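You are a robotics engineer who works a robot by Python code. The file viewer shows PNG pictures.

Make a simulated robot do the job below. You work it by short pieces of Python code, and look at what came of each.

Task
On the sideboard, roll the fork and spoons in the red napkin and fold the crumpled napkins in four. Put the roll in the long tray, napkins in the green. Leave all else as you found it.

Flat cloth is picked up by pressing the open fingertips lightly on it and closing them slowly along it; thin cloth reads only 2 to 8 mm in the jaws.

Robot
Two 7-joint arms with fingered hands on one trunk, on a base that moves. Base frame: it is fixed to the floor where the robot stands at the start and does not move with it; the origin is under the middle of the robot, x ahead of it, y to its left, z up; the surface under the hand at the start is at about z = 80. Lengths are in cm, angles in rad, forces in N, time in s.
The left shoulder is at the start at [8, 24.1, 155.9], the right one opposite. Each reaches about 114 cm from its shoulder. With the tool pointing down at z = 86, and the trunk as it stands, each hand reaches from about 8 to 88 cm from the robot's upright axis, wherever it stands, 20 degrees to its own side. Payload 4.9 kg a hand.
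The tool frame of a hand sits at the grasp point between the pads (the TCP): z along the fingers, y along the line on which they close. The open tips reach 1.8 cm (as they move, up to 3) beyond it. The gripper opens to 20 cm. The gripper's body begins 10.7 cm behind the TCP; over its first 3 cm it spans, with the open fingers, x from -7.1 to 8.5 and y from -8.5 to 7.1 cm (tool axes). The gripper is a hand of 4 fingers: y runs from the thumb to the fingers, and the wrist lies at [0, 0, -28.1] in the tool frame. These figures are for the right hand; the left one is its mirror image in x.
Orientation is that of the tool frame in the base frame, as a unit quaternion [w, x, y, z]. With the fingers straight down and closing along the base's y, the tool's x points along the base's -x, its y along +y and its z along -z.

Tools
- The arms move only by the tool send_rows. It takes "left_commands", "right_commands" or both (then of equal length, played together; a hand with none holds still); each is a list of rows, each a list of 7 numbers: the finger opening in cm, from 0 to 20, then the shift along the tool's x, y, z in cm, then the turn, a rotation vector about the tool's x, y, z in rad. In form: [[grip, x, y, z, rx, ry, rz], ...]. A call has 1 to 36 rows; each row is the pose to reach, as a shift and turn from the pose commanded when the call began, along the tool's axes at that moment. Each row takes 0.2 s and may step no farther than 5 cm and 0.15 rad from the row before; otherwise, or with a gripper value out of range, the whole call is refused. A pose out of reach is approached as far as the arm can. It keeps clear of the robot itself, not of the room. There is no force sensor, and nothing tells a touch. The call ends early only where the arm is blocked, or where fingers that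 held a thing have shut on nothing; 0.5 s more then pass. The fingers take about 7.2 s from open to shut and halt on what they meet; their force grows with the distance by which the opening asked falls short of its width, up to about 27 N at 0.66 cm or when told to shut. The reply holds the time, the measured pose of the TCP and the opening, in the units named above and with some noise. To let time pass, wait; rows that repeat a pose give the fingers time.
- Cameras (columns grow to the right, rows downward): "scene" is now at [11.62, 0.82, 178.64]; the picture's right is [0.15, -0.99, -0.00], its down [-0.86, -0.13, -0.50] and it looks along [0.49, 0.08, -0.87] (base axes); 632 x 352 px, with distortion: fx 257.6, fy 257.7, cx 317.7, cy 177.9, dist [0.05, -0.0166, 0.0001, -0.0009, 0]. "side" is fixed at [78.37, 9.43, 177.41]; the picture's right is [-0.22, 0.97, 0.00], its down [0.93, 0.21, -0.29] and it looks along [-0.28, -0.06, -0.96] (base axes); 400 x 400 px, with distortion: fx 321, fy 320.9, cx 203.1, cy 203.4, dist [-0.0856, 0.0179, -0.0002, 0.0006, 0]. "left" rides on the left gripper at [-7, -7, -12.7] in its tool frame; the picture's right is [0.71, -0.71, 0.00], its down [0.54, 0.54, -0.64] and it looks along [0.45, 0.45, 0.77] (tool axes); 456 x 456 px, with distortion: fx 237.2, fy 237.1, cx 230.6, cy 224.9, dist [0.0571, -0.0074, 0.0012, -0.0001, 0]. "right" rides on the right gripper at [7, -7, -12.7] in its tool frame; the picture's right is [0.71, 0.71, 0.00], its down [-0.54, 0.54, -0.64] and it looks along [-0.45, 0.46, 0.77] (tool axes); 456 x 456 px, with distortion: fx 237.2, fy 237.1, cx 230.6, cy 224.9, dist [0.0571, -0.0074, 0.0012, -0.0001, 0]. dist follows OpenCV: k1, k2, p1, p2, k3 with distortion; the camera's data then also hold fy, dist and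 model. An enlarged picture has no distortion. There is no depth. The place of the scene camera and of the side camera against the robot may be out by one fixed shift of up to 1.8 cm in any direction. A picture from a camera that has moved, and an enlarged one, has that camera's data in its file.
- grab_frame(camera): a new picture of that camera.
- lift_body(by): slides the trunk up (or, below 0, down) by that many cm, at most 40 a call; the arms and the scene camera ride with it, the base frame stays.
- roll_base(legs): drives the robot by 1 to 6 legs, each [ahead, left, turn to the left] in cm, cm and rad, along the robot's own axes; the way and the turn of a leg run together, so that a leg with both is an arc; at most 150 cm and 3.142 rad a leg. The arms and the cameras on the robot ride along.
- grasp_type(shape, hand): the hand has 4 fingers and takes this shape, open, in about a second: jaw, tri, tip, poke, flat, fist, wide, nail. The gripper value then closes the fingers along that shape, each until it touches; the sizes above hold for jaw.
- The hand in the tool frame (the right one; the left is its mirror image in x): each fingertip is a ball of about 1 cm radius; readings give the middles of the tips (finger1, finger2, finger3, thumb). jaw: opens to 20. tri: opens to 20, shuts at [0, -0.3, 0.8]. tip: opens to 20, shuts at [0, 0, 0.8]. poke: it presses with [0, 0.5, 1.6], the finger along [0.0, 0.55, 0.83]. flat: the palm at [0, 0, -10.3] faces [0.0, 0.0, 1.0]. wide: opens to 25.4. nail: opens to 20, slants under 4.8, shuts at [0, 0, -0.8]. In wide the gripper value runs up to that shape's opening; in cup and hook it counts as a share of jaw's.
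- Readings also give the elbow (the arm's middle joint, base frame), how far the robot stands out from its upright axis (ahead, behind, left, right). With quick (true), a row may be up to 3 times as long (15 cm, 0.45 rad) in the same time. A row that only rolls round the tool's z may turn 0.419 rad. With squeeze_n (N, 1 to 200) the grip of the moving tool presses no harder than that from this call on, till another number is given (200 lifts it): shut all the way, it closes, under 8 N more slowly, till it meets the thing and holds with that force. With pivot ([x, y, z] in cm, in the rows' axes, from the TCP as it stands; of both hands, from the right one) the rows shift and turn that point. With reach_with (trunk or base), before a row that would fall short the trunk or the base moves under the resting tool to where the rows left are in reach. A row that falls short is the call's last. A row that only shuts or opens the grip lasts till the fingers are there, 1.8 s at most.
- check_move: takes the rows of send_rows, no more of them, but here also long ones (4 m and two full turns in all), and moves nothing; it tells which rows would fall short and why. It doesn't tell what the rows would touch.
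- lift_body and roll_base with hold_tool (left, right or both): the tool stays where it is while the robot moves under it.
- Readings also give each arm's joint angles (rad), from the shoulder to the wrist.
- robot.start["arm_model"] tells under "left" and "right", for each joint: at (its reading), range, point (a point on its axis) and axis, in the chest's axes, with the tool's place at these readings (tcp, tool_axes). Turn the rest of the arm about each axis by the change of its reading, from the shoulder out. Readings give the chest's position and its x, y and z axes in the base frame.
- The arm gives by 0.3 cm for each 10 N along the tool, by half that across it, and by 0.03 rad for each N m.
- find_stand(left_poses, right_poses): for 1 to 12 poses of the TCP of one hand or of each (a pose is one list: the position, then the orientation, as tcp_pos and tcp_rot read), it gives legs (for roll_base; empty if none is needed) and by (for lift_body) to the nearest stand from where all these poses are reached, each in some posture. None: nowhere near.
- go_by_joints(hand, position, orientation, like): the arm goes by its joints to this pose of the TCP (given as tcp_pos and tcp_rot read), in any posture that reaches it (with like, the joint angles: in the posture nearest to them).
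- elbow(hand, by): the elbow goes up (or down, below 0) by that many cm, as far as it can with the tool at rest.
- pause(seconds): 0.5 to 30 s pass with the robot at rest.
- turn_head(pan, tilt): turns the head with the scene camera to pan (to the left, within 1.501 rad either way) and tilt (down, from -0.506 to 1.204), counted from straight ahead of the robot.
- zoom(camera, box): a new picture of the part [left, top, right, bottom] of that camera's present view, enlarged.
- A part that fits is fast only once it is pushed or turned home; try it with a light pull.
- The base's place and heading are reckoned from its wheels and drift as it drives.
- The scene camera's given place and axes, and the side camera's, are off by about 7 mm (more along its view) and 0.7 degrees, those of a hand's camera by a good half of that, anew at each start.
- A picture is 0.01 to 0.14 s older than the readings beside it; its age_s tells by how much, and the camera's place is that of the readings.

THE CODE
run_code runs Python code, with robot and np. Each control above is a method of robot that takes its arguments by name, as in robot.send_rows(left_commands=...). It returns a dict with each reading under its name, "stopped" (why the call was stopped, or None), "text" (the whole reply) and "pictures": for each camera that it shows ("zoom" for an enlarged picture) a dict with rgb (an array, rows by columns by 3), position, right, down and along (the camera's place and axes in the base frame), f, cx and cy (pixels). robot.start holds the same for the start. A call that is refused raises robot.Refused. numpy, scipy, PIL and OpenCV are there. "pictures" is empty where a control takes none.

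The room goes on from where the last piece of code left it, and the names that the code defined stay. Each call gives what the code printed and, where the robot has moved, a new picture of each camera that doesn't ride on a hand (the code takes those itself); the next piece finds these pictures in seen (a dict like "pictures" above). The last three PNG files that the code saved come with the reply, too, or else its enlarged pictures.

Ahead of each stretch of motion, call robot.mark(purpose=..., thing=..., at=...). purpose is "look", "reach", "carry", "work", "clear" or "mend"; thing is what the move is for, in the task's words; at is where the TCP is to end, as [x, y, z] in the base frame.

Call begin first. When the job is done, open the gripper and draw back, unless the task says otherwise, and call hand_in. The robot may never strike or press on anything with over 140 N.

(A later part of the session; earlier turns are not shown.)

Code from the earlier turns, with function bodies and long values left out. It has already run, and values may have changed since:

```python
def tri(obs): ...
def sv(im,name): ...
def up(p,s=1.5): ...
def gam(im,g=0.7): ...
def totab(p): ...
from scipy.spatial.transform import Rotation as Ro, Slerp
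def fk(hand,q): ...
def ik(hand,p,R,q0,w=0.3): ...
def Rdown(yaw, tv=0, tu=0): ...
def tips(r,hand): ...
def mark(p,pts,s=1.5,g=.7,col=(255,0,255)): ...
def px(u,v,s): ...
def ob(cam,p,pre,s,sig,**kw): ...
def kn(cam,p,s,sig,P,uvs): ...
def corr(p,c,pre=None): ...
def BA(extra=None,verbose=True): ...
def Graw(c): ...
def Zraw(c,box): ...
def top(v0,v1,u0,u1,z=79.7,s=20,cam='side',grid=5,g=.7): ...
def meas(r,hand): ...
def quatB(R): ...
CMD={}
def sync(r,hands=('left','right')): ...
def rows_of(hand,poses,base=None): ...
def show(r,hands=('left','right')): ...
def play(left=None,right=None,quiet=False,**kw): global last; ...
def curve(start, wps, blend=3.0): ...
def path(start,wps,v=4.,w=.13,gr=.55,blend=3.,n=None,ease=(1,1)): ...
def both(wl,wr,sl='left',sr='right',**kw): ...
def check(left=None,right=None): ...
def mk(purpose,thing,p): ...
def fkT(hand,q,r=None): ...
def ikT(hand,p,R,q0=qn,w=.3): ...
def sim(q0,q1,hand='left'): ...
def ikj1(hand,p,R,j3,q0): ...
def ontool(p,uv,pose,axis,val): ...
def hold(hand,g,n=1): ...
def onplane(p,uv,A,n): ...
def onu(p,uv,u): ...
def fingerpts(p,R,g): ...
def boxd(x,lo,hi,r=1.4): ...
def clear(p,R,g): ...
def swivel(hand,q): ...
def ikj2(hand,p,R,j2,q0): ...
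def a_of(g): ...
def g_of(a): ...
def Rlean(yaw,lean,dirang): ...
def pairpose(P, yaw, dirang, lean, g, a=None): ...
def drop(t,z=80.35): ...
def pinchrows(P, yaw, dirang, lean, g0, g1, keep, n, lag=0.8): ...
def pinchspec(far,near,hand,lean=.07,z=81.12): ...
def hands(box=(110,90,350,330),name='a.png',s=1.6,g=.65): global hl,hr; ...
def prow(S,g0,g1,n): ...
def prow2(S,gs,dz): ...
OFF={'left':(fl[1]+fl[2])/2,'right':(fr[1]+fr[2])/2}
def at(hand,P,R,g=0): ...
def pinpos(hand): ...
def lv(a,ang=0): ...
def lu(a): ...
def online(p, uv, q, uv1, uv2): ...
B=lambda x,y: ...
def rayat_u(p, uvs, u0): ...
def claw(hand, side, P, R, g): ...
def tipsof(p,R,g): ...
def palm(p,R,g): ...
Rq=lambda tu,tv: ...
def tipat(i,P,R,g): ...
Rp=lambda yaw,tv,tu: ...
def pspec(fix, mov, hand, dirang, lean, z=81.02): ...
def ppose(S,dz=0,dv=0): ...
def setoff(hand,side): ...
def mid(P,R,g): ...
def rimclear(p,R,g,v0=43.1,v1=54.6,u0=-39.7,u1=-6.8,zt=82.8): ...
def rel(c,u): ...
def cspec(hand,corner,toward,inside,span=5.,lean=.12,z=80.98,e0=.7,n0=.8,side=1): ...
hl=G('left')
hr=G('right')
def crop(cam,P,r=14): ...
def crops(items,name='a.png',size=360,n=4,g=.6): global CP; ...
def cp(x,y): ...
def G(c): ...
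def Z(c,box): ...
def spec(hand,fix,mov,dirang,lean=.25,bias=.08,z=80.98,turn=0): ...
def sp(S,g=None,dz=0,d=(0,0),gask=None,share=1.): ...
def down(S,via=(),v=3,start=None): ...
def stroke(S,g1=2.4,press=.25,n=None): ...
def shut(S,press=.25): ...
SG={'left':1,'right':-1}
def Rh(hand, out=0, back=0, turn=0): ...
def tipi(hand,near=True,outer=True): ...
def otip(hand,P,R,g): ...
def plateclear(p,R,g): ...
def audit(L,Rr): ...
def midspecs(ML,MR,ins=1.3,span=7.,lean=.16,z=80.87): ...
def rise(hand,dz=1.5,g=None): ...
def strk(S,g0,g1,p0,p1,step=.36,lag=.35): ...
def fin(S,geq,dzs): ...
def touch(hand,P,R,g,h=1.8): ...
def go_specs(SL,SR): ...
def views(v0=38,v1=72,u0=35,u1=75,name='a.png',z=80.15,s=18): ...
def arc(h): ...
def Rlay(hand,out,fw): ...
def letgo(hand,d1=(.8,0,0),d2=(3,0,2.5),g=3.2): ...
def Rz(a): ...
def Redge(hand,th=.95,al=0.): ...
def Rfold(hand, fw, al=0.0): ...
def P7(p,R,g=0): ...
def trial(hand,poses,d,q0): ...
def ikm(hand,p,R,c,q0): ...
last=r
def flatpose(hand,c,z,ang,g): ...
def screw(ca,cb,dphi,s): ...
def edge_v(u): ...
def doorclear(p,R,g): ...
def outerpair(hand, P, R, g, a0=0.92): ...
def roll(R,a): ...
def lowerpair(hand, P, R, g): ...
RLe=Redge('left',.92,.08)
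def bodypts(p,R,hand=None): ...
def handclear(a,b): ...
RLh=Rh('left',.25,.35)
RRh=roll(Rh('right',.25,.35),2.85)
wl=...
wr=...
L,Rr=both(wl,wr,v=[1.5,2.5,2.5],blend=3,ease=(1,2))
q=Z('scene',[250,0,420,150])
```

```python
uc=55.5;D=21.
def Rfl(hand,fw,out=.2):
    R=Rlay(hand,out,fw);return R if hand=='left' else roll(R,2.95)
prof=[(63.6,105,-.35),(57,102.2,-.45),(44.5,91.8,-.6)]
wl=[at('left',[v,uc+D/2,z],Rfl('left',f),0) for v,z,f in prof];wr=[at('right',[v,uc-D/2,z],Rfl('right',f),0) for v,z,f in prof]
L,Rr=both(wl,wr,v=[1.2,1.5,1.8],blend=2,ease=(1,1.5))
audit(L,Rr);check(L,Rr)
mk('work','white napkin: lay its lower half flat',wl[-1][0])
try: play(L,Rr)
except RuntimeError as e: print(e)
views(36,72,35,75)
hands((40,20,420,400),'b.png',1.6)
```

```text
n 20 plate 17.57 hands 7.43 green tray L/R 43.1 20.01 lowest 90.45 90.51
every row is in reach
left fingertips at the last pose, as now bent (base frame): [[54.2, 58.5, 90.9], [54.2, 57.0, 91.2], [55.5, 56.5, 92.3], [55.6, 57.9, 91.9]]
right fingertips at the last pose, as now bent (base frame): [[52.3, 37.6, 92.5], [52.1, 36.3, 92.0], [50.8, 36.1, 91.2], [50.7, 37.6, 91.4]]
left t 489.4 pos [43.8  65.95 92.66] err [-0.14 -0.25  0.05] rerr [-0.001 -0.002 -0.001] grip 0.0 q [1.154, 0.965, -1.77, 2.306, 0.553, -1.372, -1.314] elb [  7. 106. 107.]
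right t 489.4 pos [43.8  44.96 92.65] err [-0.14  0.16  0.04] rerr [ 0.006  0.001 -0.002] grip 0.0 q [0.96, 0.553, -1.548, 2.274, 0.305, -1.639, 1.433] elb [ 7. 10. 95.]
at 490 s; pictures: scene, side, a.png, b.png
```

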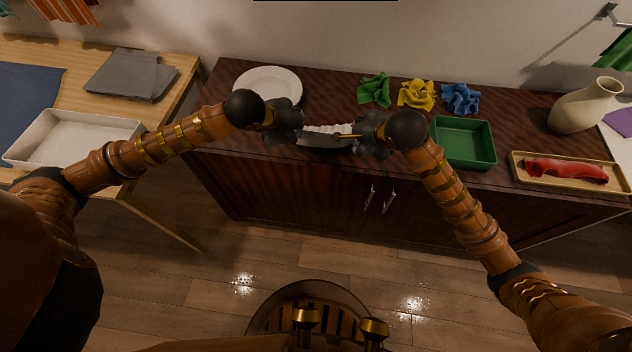

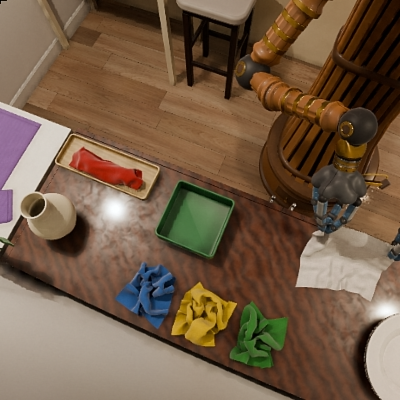

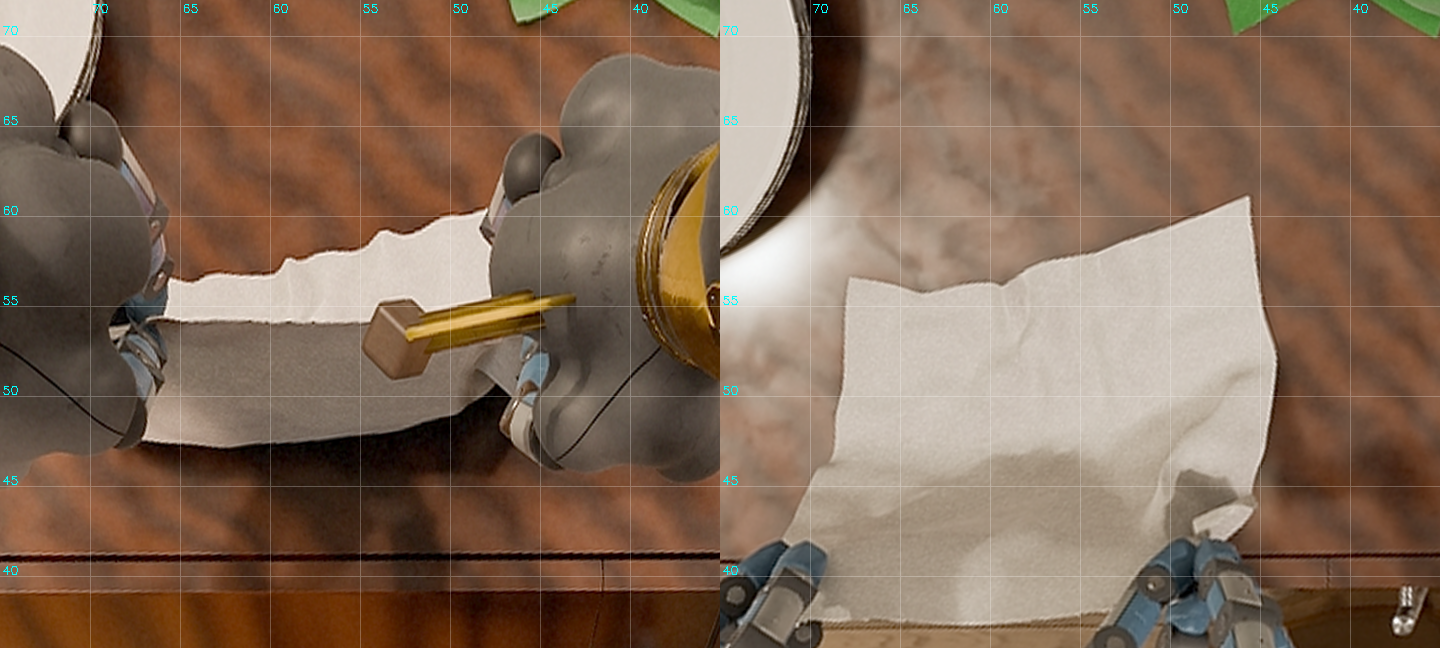

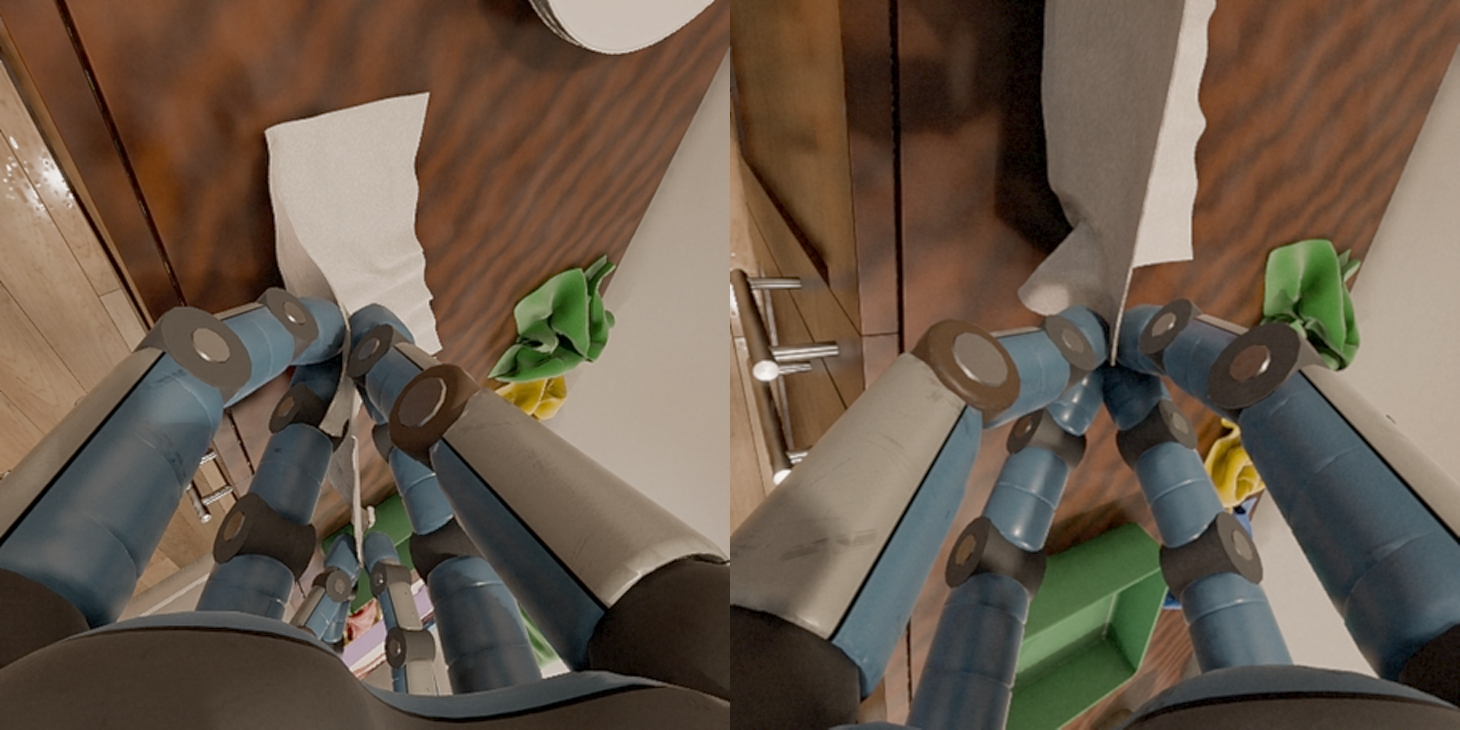

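```python
D=20.0;uc=55.6
def Rfl(hand,fw,out=.2):
    R=Rlay(hand,out,fw);return R if hand=='left' else roll(R,3.05)
prof=[(40,86.5,-.72),(38.3,81.7,-.82)]
wl=[at('left',[v+1,uc+D/2,z+.3],Rfl('left',f,.1),0) for v,z,f in prof];wr=[at('right',[v-.7,uc-D/2,z],Rfl('right',f,.15),0) for v,z,f in prof]
L,Rr=both(wl,wr,v=1.5,blend=2)
def back_off(hand,p,R,g=3.2,d=(-3.5,0,-.3)):
    return [(p,R,g)]+path((p,R,g),[(p+np.array(d,float),R,g)],v=1.)
L2=back_off('left',*L[-1][:2],d=(-5.5,1,.5));R2=back_off('right',*Rr[-1][:2],d=(-4,-1,.3))
audit(L+L2,Rr+R2);print(min(doorclear(*a) for a in L+L2),min(doorclear(*a) for a in Rr+R2));check(L+L2,Rr+R2+[R2[-1]]*(len(L2)-len(R2)))
```

```text
n 20 plate 18.36 hands 4.72 green tray L/R 40.68 20.05 lowest 79.39 79.18
0.23 1.59
every row is in reach
left fingertips at the last pose, as now bent (base frame): [[43.9, 60.7, 81.5], [44.0, 59.3, 81.6], [44.9, 58.8, 83.0], [45.1, 60.3, 82.7]]
right fingertips at the last pose, as now bent (base frame): [[41.4, 39.0, 82.8], [41.1, 37.7, 82.3], [40.1, 37.7, 81.4], [40.1, 39.1, 81.5]]
at 490 s; pictures: scene, side
```

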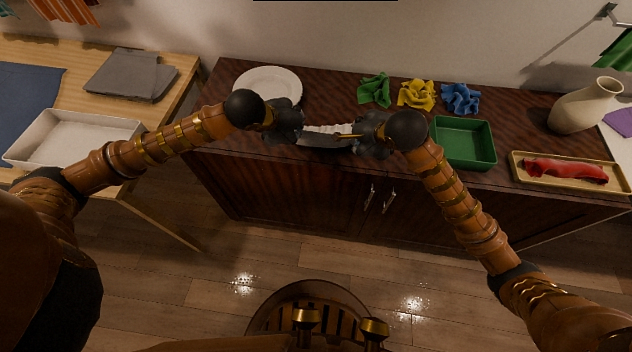

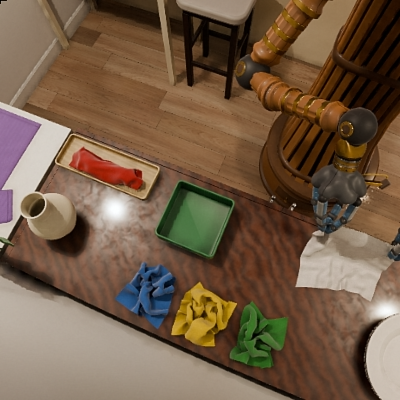

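```python
wl=[at('left',[v+.5,uc+D/2,z+.2],Rfl('left',f,.1),0) for v,z,f in prof];wr=[at('right',[v-.5,uc-D/2,z],Rfl('right',f,.15),0) for v,z,f in prof]
L,Rr=both(wl,wr,v=1.5,blend=2)
L2=back_off('left',*L[-1][:2],g=3.6,d=(-4.5,2.5,-2));R2=back_off('right',*Rr[-1][:2],g=3.6,d=(-4,0,-1.2))
print(min(doorclear(*a) for a in L+L2),min(doorclear(*a) for a in Rr+R2))
mk('carry','white napkin: lay the hem at the front edge',wl[-1][0])
play(L,Rr,quiet=True)
mk('clear','white napkin: let go',L2[-1][0])
play(L2,R2)
views(32,68,35,75)
hands((40,20,420,400),'b.png',1.6)
```

```text
0.69 1.41
left t 494.9 pos [33.47 68.11 80.59] err [-0.1  -0.09  0.01] rerr [0.003 0.002 0.   ] grip 3.59 q [1.464, 0.927, -2.426, 2.347, -0.201, -1.185, -1.066] elb [ -5. 108. 104.]
right t 494.9 pos [33.03 45.43 81.22] err [-0.05 -0.02  0.05] rerr [ 0.003 -0.003 -0.003] grip 3.59 q [1.426, 0.63, -2.426, 2.306, -0.295, -1.321, 1.854] elb [-4.  3. 95.]
at 496 s; pictures: scene, side, a.png, b.png
```

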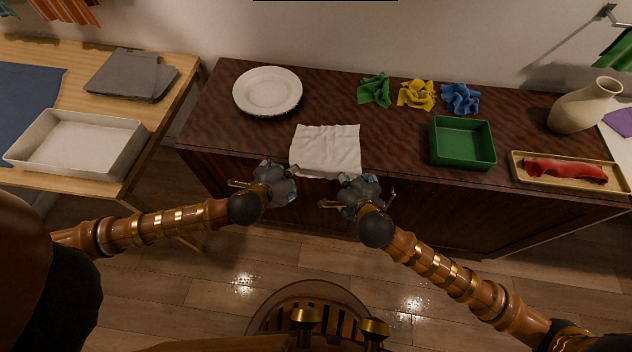

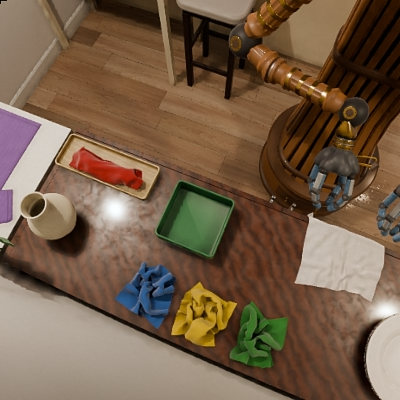

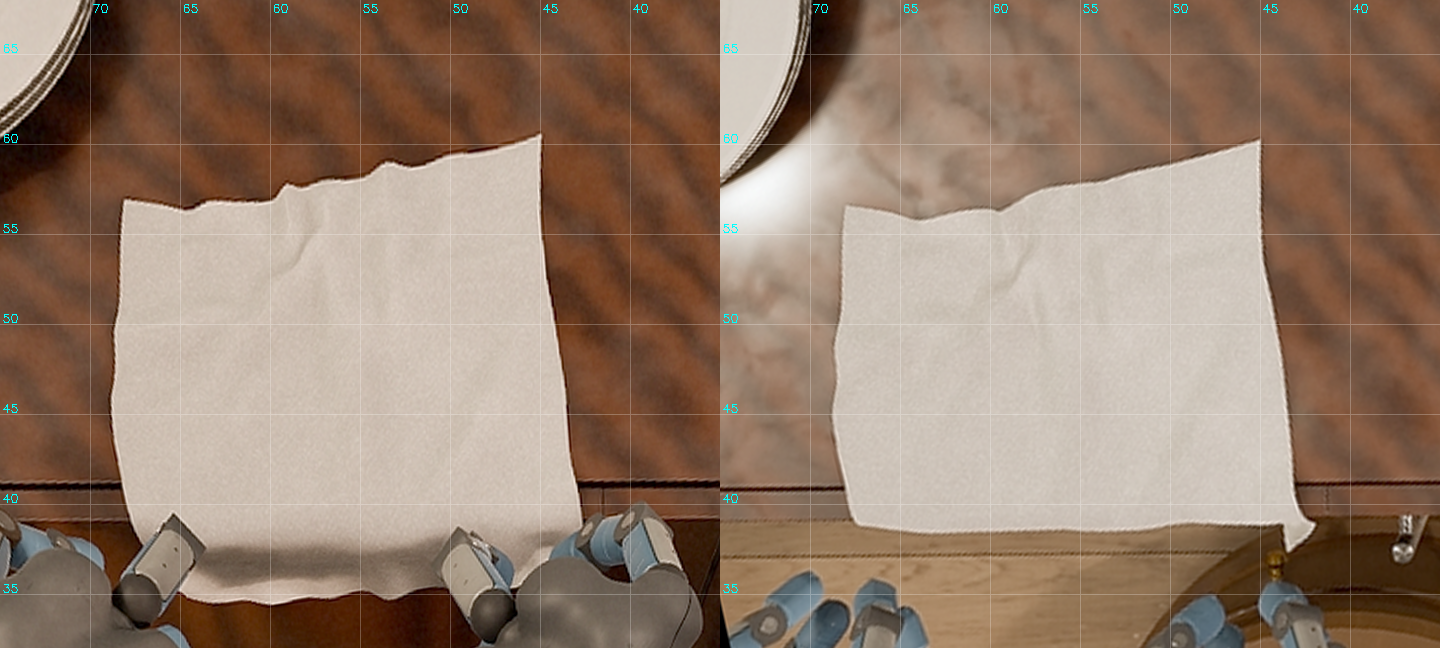

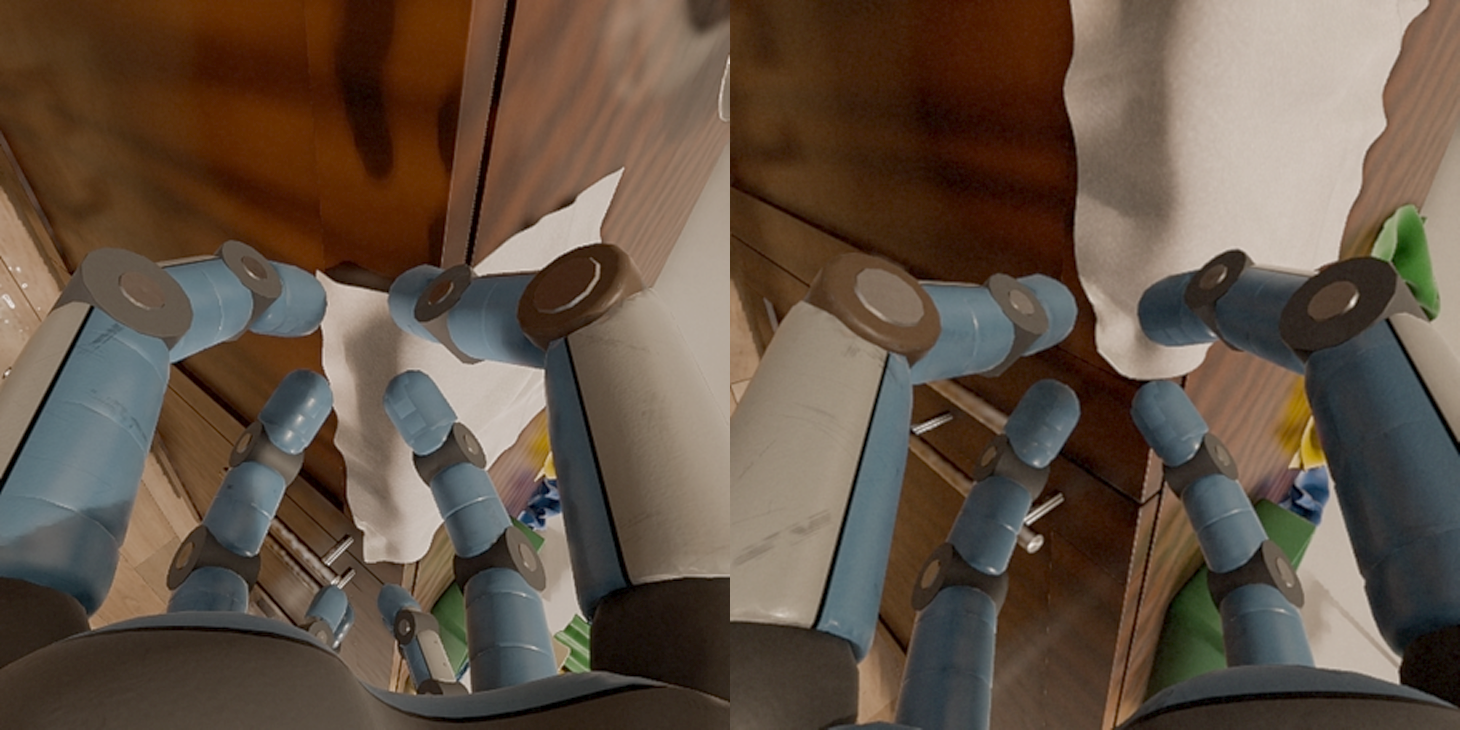

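```python
RLd=Rh('left',.2,.28);RRd=Rh('right',.2,.28);gL=gR=3.6
a0=np.array([55.4,67.0,80.8]);a1=np.array([61.4,67.4,80.8]);b0=np.array([58.9,46.0,80.8]);b1=np.array([61.2,43.8,80.8])
wl=[(CMD['left'][0]+[1,0,5.5],Rh('left',.15,.7),gL)]+touch('left',a0,RLd,gL,2.5)
wr=[(CMD['right'][0]+[1,0,5.5],roll(Rh('right',.15,.7),2.4),gR),otip('right',b0+[-8,0,5.5],roll(Rh('right',.2,.4),.9),gR)]+touch('right',b0,RRd,gR,2.5)
Rr=path('right',wr,v=[3,3,3,1.2,.4],w=.145,blend=1.5);L=path('left',wl,v=[3,3,1.2,.4],blend=1.5,n=len(Rr))
L2,R2=both([otip('left',a1,RLd,gL)],[otip('right',b1,RRd,gR)],sl=L[-1],sr=Rr[-1],v=1.2)
audit(L+L2,Rr+R2);print(min(doorclear(*a) for a in L[:-4]),min(doorclear(*a) for a in Rr[:-4]));check(L+L2,Rr+R2)
mk('work','white napkin: square it with a short hem over the edge',L2[-1][0])
play(L+L2,Rr+R2)
views(32,68,35,75)
```

```text
n 34 plate 0.31 hands 6.64 green tray L/R 39.7 16.7 lowest 77.41 78.28
0.23 2.19
every row is in reach
left fingertips at the last pose, as now bent (base frame): [[71.9, 56.1, 80.9], [71.0, 52.3, 81.6], [74.7, 51.7, 82.7], [75.6, 55.4, 82.0]]
right fingertips at the last pose, as now bent (base frame): [[67.7, 32.9, 80.9], [68.2, 36.7, 81.5], [71.9, 36.1, 82.7], [71.4, 32.2, 82.0]]
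left t 502.9 pos [62.93 65.43 82.73] err [-0.05 -0.19  0.25] rerr [-0.001 -0.001  0.002] grip 3.59 q [0.677, 1.105, -1.56, 1.452, 1.052, -1.183, -1.602] elb [ 23.  97. 113.]
right t 502.9 pos [62.66 45.55 82.67] err [-0.12 -0.03  0.19] rerr [ 0.     0.004 -0.   ] grip 3.59 q [0.452, 1.501, -2.039, 1.435, 1.382, -0.787, -1.26] elb [ 32.  11. 128.]
at 503 s; pictures: scene, side, a.png
```

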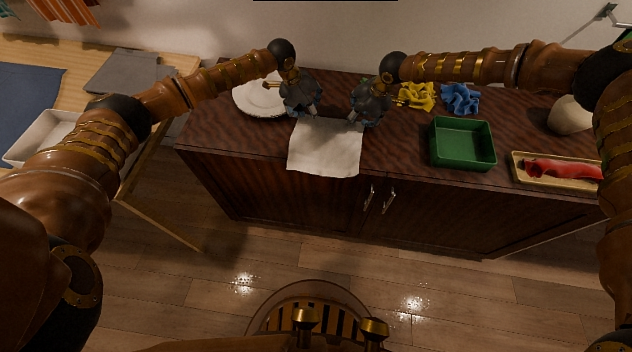

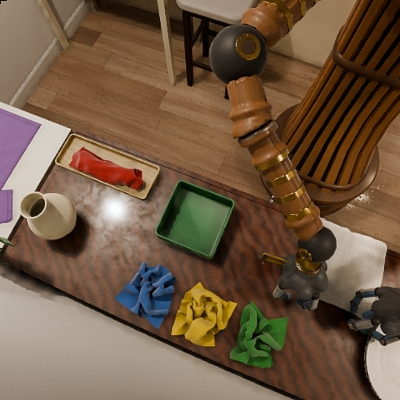

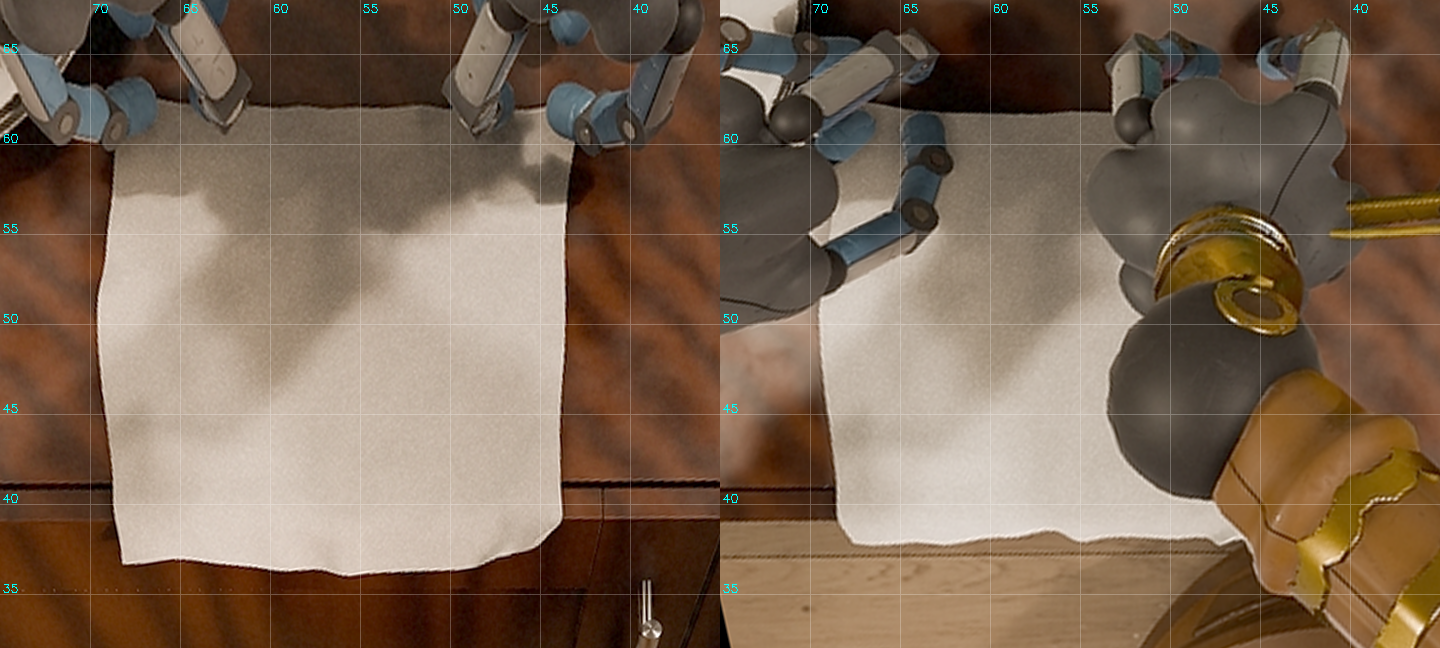

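```python
def gate(L,Rr,plate=.8,hc=.3,door=.1,skip=0):
    n=max(len(L),len(Rr));A=list(L)+[L[-1] if L else CMD['left']]*(n-len(L));B_=list(Rr)+[Rr[-1] if Rr else CMD['right']]*(n-len(Rr))
    pc=[plateclear(*a) for a in A];h=min(handclear(a,b) for a,b in zip(A,B_));tr=min(min(clear(*a)[0] for a in A),min(clear(*a)[0] for a in B_))
    dc=min([doorclear(*a) for a in A[skip:]+B_[skip:] if a[0][0]<42]+[9])
    print('n',n,'plate',min(pc),'hands',h,'tray',tr,'door',dc)
    assert min(pc)>=min(plate,pc[0]-.05) and h>=hc and tr>.3 and dc>=door
RLe=Redge('left',.92,.08);RRe=Redge('right',.92,.08);ge=6.0
wl=[rise('left',1.0),(CMD['left'][0]+[-1.5,-1,3],RLd,gL),otip('left',[38,67,85],Rh('left',.1,.75),ge),otip('left',[34.0,67.3,80],RLe,ge),otip('left',[34.2,67.3,77.3],RLe,ge)]
wr=[rise('right',1.0),(CMD['right'][0]+[-1.5,0,3],RRd,gR),otip('right',[38,45,85],Rh('right',.1,.75),ge),otip('right',[34.0,45.3,80],RRe,ge),otip('right',[34.2,45.3,77.6],RRe,ge)]
L,Rr=both(wl,wr,v=[1.,2.5,3.5,2.5,1.5],blend=1.5)
gate(L,Rr);check(L,Rr)
mk('reach','white napkin: near corners',wl[-1][0])
play(L,Rr)
hands((60,40,400,380),'b.png',1.6)
crops([('right',[38,45.5,79],50),('left',[38,45.5,79],25),('side',[38,45.5,79.5],16),('scene',[38,45.5,79.5],12)],'a.png',size=400,n=4,g=.9)
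sv(top(34,90,40,80,z=80.1,s=14),'c.png')
```

```text
n 15 plate 0.44 hands 2.32 tray 18.24 door 1.31
every row is in reach
left fingertips at the last pose, as now bent (base frame): [[45.3, 59.6, 78.0], [44.3, 55.8, 78.0], [46.6, 55.2, 81.1], [47.6, 58.9, 81.1]]
right fingertips at the last pose, as now bent (base frame): [[42.0, 39.7, 78.3], [42.3, 43.6, 78.2], [44.6, 43.4, 81.4], [44.3, 39.5, 81.4]]
left t 506.5 pos [34.96 64.4  80.09] err [-0.09  0.    0.06] rerr [-0.001 -0.002  0.002] grip 5.97 q [1.244, 0.92, -2.44, 2.279, -0.38, -1.307, -0.901] elb [  2. 106. 104.]
right t 506.5 pos [34.94 48.19 80.35] err [-0.11 -0.01  0.02] rerr [-0.002 -0.001 -0.   ] grip 5.89 q [0.384, 1.262, -2.41, 2.197, -0.019, -1.677, -0.166] elb [ 30.  14. 117.]
at 507 s; pictures: scene, side, b.png, a.png, c.png
```

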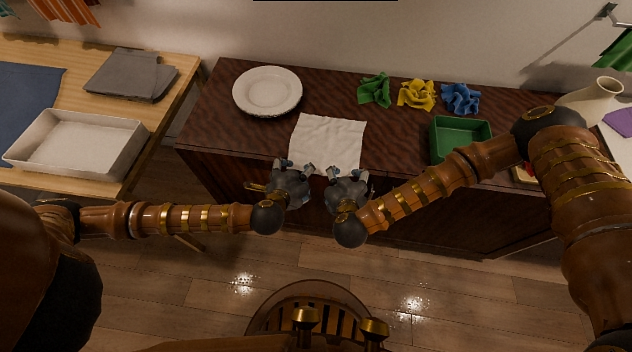

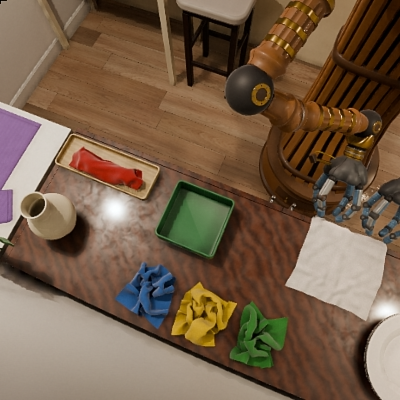

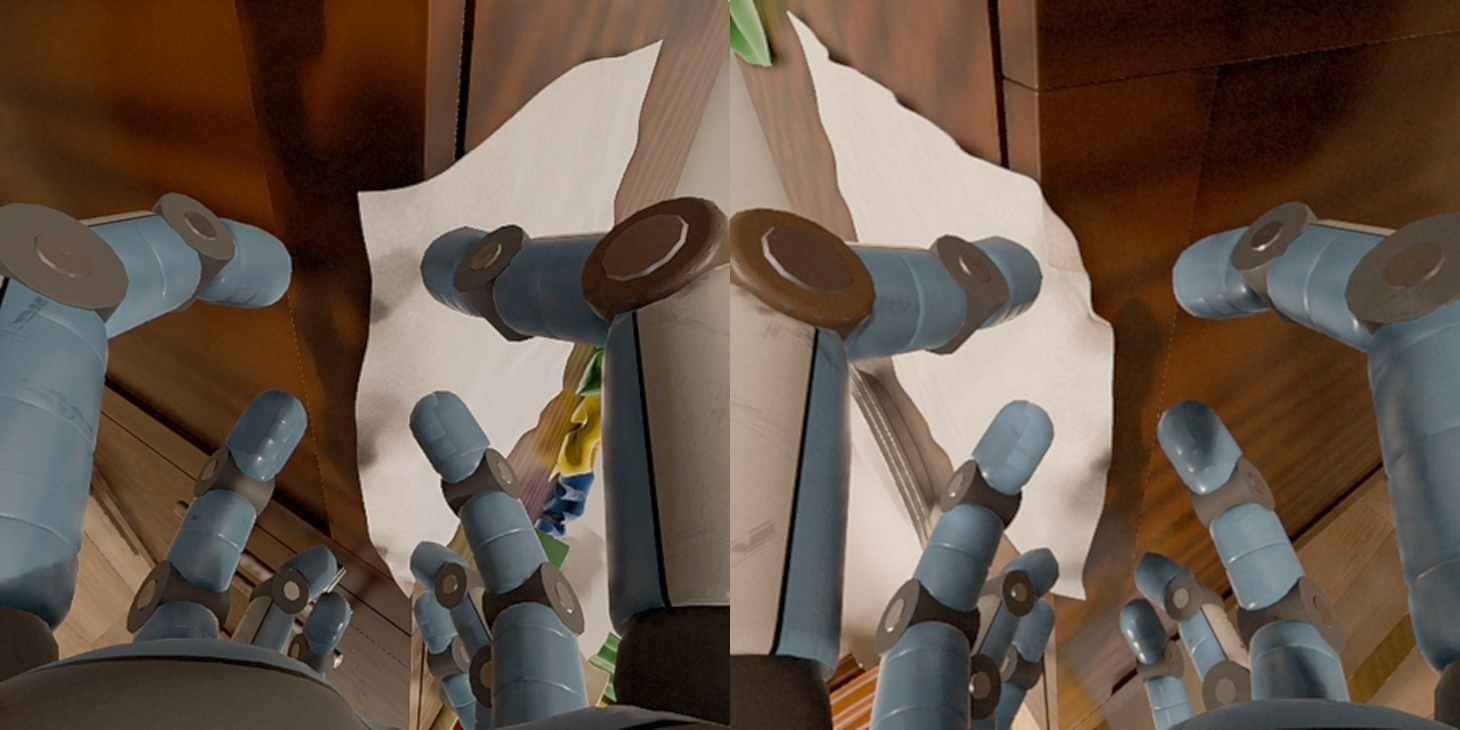

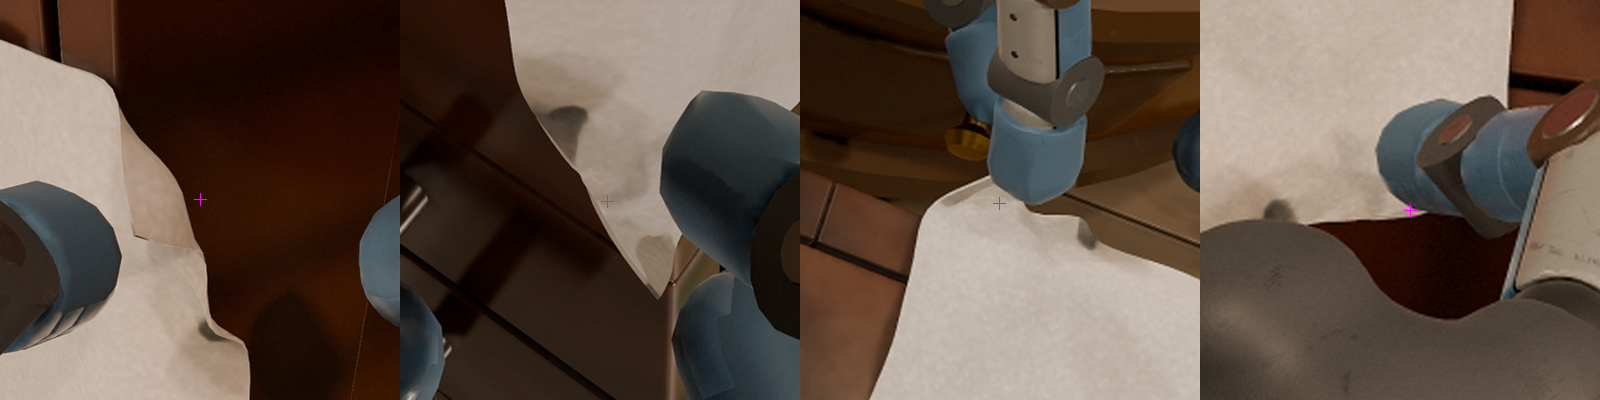

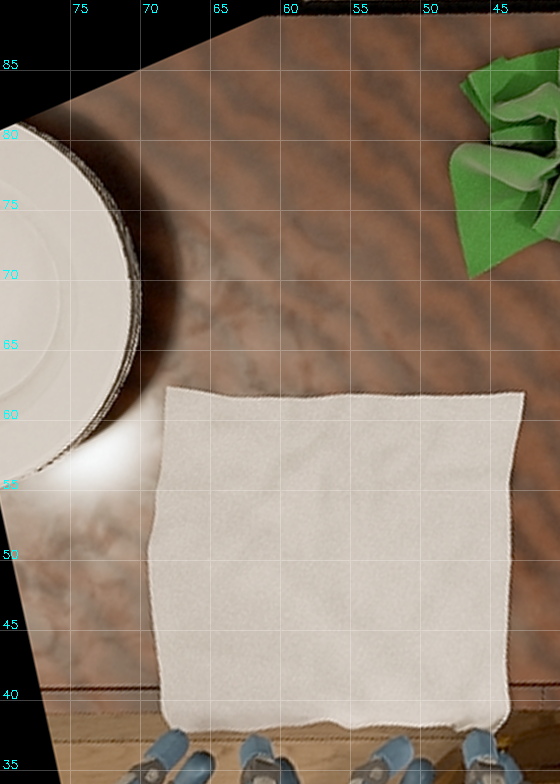

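```python
print(tri([(hl,px(358,192,1.6)),(hr,px(1085-730,598,1.6))]))
def scoop(hand,uo,R,zlow=76.9,g0=6.,v_=.8):
    # uo: u of the outer pair once shut
    ev=edge_v(uo);s=SG[hand]
    return [otip(hand,[ev-3.2,uo,zlow],R,g0),otip(hand,[ev-1.3,uo,zlow],R,g0),otip(hand,[ev-1.3,uo,78.4],R,g0-1.8),mid([ev-.95,uo-s*.92,80.5],R,2.6)]
wl=scoop('left',67.2,RLe);wr=scoop('right',46.1,RRe)
L,Rr=both(wl,wr,v=[1.3,1.1,.7,.7],blend=.6)
gate(L,Rr);check(L,Rr)
mk('reach','white napkin: pinch the near corners',wl[-1][0])
play(L,Rr,quiet=True)
hands((100,80,360,340),'a.png',1.6)
```

```text
(array([37.31, 68.71, 78.5 ]), [0.13, 0.13])
n 12 plate 19.93 hands 1.43 tray 22.32 door 0.3
every row is in reach
left fingertips at the last pose, as now bent (base frame): [[47.8, 62.0, 78.3], [46.4, 56.6, 78.3], [49.7, 55.7, 82.8], [51.1, 61.2, 82.8]]
right fingertips at the last pose, as now bent (base frame): [[43.8, 37.3, 78.3], [44.4, 42.8, 78.2], [47.7, 42.5, 82.7], [47.2, 36.9, 82.8]]
at 510 s; pictures: scene, side, a.png
```

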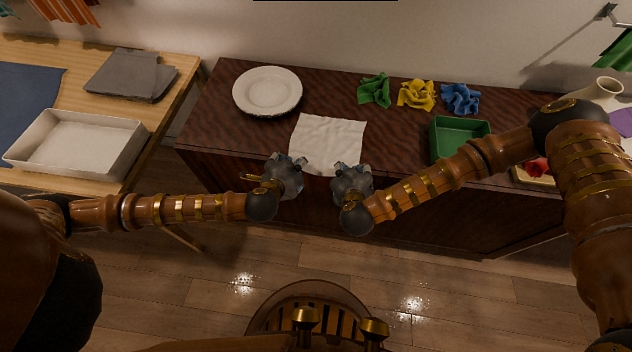

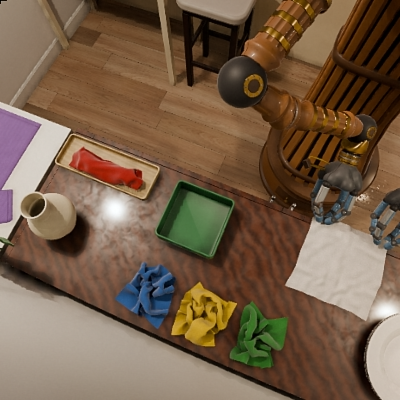

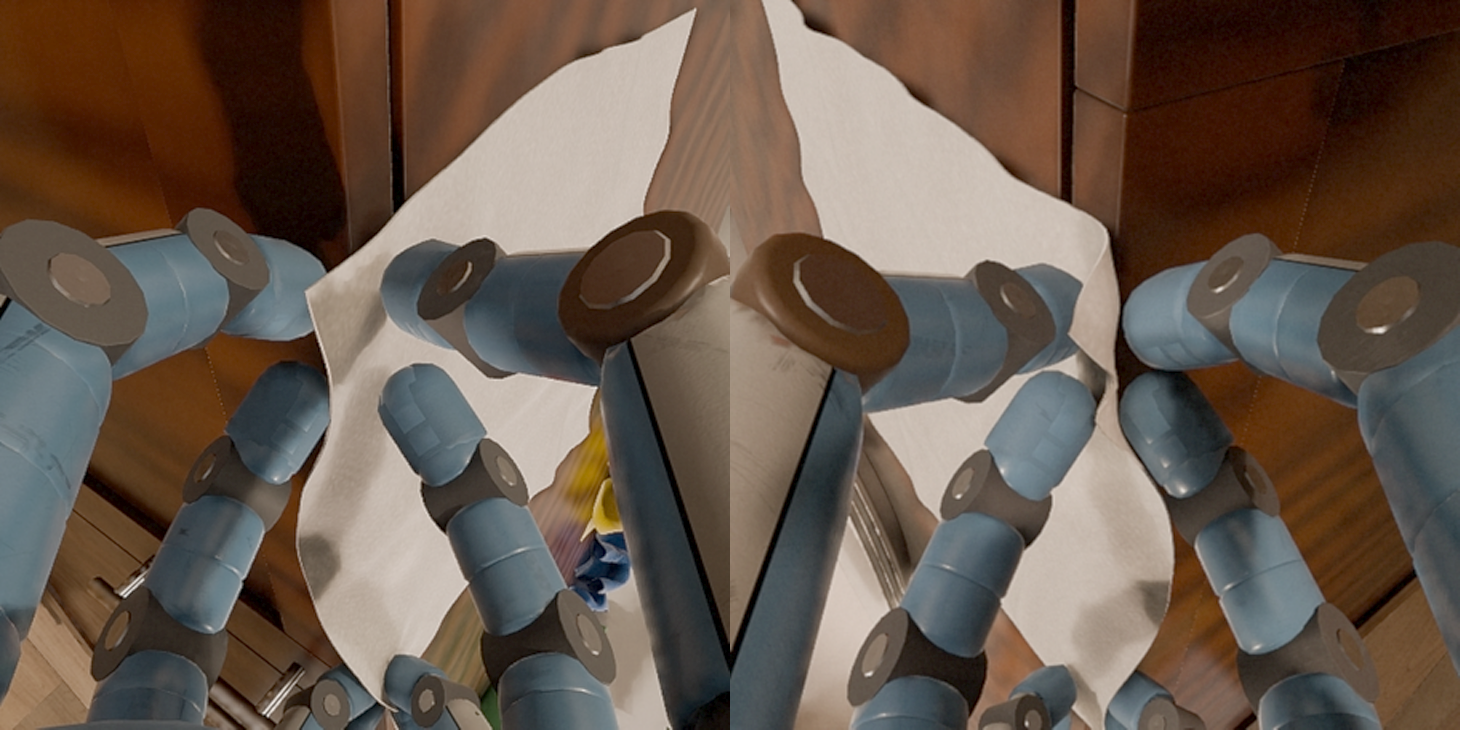

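```python
play(hold('left',0,2),hold('right',0,2),squeeze_n=8)
print(last['left_fingertips'],last['right_fingertips'])
hands((130,110,330,310),'a.png',1.6)
sv(top(34,68,38,74,z=80.1,s=24,grid=2),'b.png')
```

```text
left t 512.6 pos [37.4  66.27 81.03] err [-0.11 -0.06  0.05] rerr [-0.003 -0.001  0.001] grip 0.0 q [1.251, 0.958, -2.382, 2.271, -0.318, -1.258, -0.92] elb [  2. 107. 105.]
right t 512.6 pos [37.65 46.91 81.02] err [-0.12 -0.06  0.04] rerr [-0.001  0.003 -0.   ] grip 0.0 q [0.426, 1.306, -2.398, 2.187, -0.005, -1.606, -0.185] elb [ 30.  12. 118.]
[[-1.17, 0.04, 1.38], [-0.12, 0.99, 1.3], [1.18, -0.22, 1.31], [0.03, -0.94, 1.09]] [[1.32, 0.2, 1.42], [0.01, 1.18, 1.42], [-1.19, -0.18, 1.37], [-0.01, -1.04, 0.95]]
at 513 s; pictures: scene, side, a.png, b.png
```

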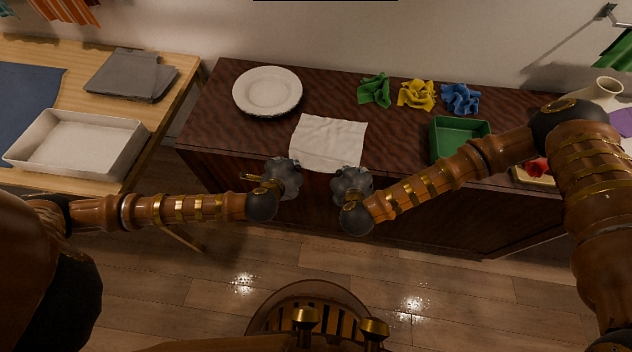

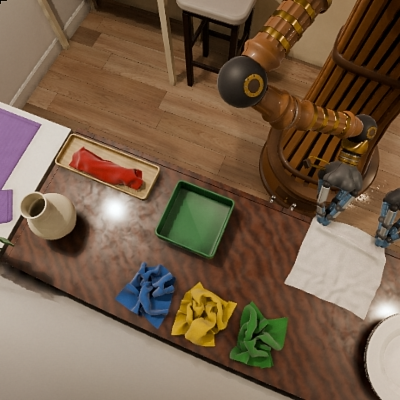

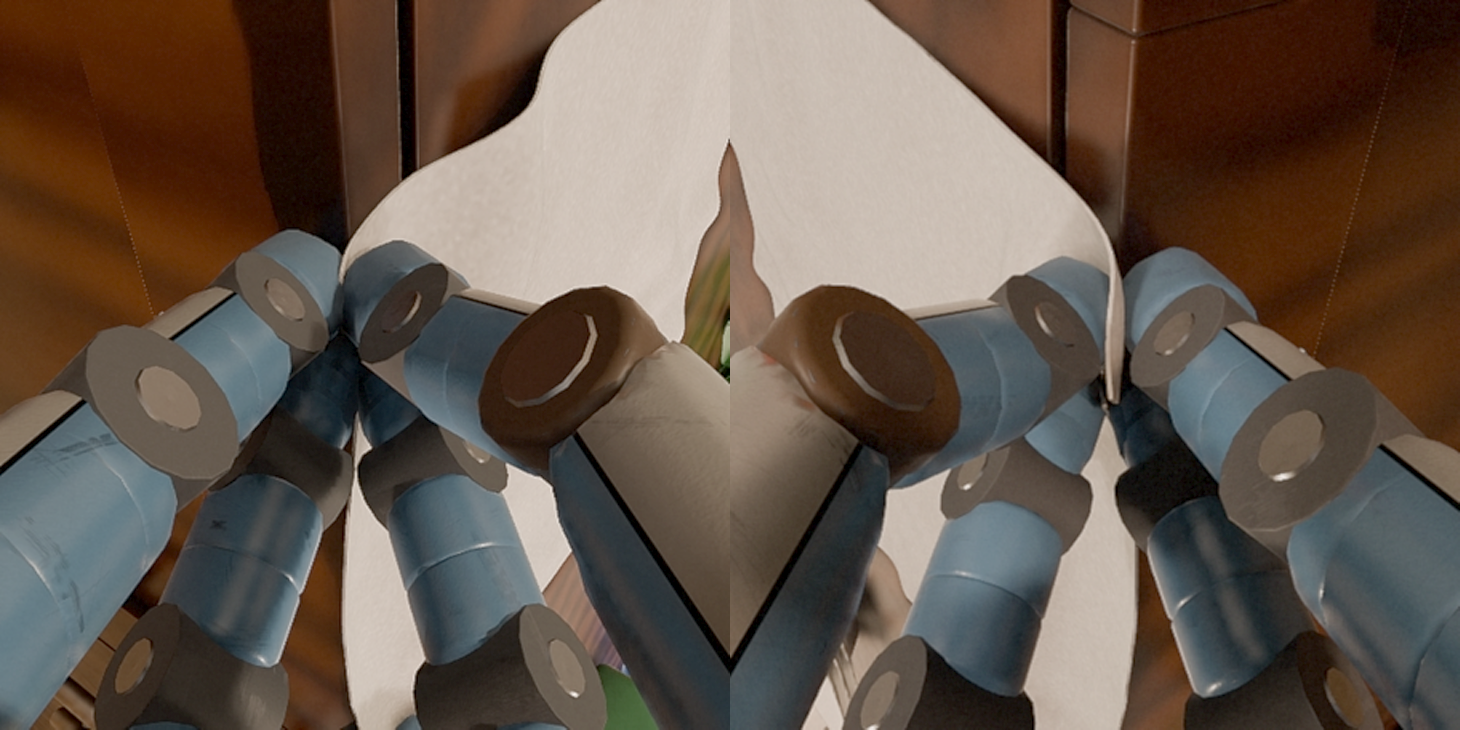

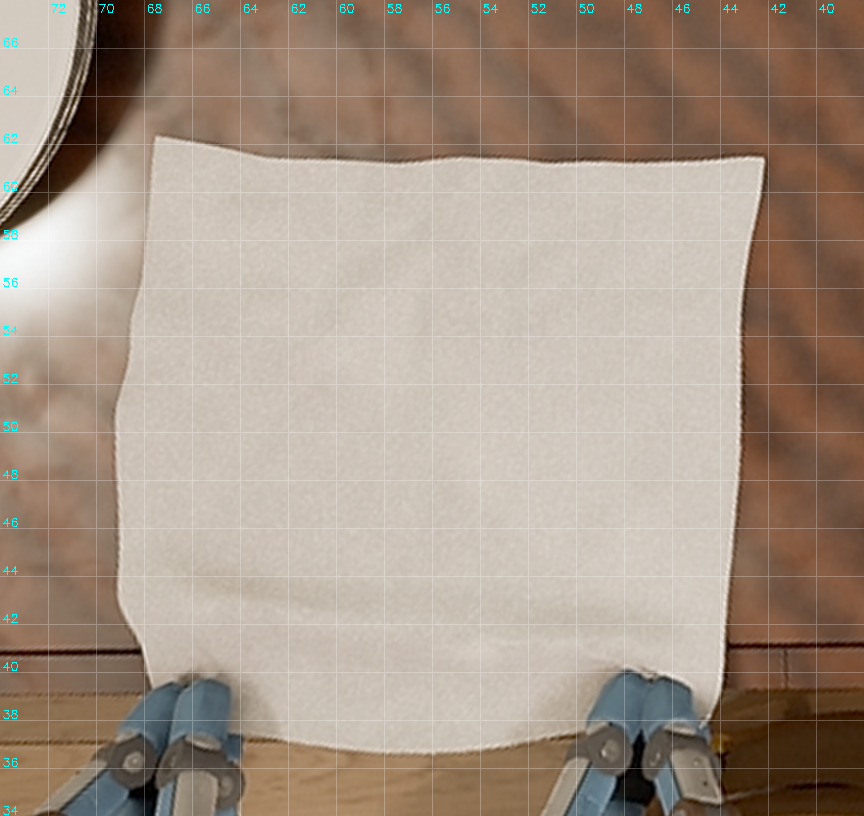

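```python
for h in('left','right'): OFF[h]=np.array(last[h+'_fingertips']).mean(0)
print(pinpos('left'),pinpos('right'))
def foldpath(hand,u1,v1,half=11.8,al=.08,fw=.5,out=0.,z1=82.3,vf=None):
    P0=pinpos(hand);vf=(P0[0]+v1+1.3)/2 if vf is None else vf
    r=half-1.3;w=[]
    for s,(ang,k,lean) in zip([.15,.35,.6,.85],[(155,1.,-.6),(122,1.,-.25),(88,1.,.08),(45,.9,.33)]):
        a=np.radians(ang);v=vf+k*r*np.cos(a);z=80.2+k*r*np.sin(a)
        if ang==155: v=max(v,P0[0]+.3)
        w.append(at(hand,[v,P0[1]+(u1-P0[1])*min(1,s*1.5),z],lu(SG[hand]*out*s)@lv(lean+.92)@Redge(hand,.92,al),0))
    w.append(at(hand,[v1,u1,z1],lu(SG[hand]*out)@lv(fw+.92)@Redge(hand,.92,al),0))
    return w
for out in(0,-.15,-.3):
  for fw in(.35,.5):
    w=foldpath('left',65.5,59.5,fw=fw,out=out);p,R,_=w[-1];print(out,fw,plateclear(p,R,0),plateclear(p+[2.5,0,.3],R,2.5),clear(p,R,2.5)[2])
```

```text
[38.52464111 66.28669373 80.22229672] [38.75401596 47.05395871 80.16236141]
0 0.35 1.06 0.17 81.08
0 0.5 0.47 -0.63 80.83
-0.15 0.35 1.89 0.95 81.08
-0.15 0.5 1.1 0.16 80.84
-0.3 0.35 2.72 1.67 80.83
-0.3 0.5 1.82 0.91 80.6
at 513 s; pictures: none, as the robot has not moved
```

```python
def Ra(hand,lean,al=.08,out=0.): return lu(SG[hand]*out)@lv(lean+.92)@Redge(hand,.92,al)
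U={'left':66.3,'right':46.4}
prof=[(37.5,81.6,-.88),(34.8,82.6,-.8),(35.6,85.3,-.55),(39.5,89,-.22),(45,90.3,.08)]
wl=[at('left',[v,U['left'],z],Ra('left',f),0) for v,z,f in prof];wr=[at('right',[v,U['right'] if i else 46.9,z],Ra('right',f),0) for i,(v,z,f) in enumerate(prof)]
L,Rr=both(wl,wr,v=1.6,w=.12,blend=1.)
gate(L,Rr,door=-.2);check(L,Rr)
mk('work','white napkin: first fold',wl[-1][0])
try: play(L,Rr)
except RuntimeError as e: print(e)
sv(top(34,68,38,74,z=80.1,s=24,grid=2),'b.png')
hands((40,20,420,400),'a.png',1.6)
```

```text
n 15 plate 14.79 hands 7.11 tray 22.34 door 0.48
every row is in reach
left fingertips at the last pose, as now bent (base frame): [[54.7, 58.7, 90.2], [54.6, 57.3, 90.4], [56.2, 56.9, 90.2], [56.3, 58.3, 90.4]]
right fingertips at the last pose, as now bent (base frame): [[51.1, 37.6, 90.2], [51.5, 38.8, 90.4], [53.3, 38.6, 90.2], [52.9, 37.2, 90.5]]
left t 516.4 pos [45.02 66.27 91.68] err [-0.08 -0.08  0.11] rerr [-0.004 -0.008 -0.005] grip 0.0 q [0.768, 1.145, -1.506, 1.827, 1.267, -1.716, -1.395] elb [ 21. 100. 115.]
right t 516.4 pos [45.01 46.32 91.64] err [-0.15  0.01  0.06] rerr [ 0.001 -0.     0.001] grip 0.0 q [0.52, 1.583, -1.876, 1.766, 1.62, -1.232, -1.168] elb [ 31.   8. 132.]
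at 517 s; pictures: scene, side, b.png, a.png
```

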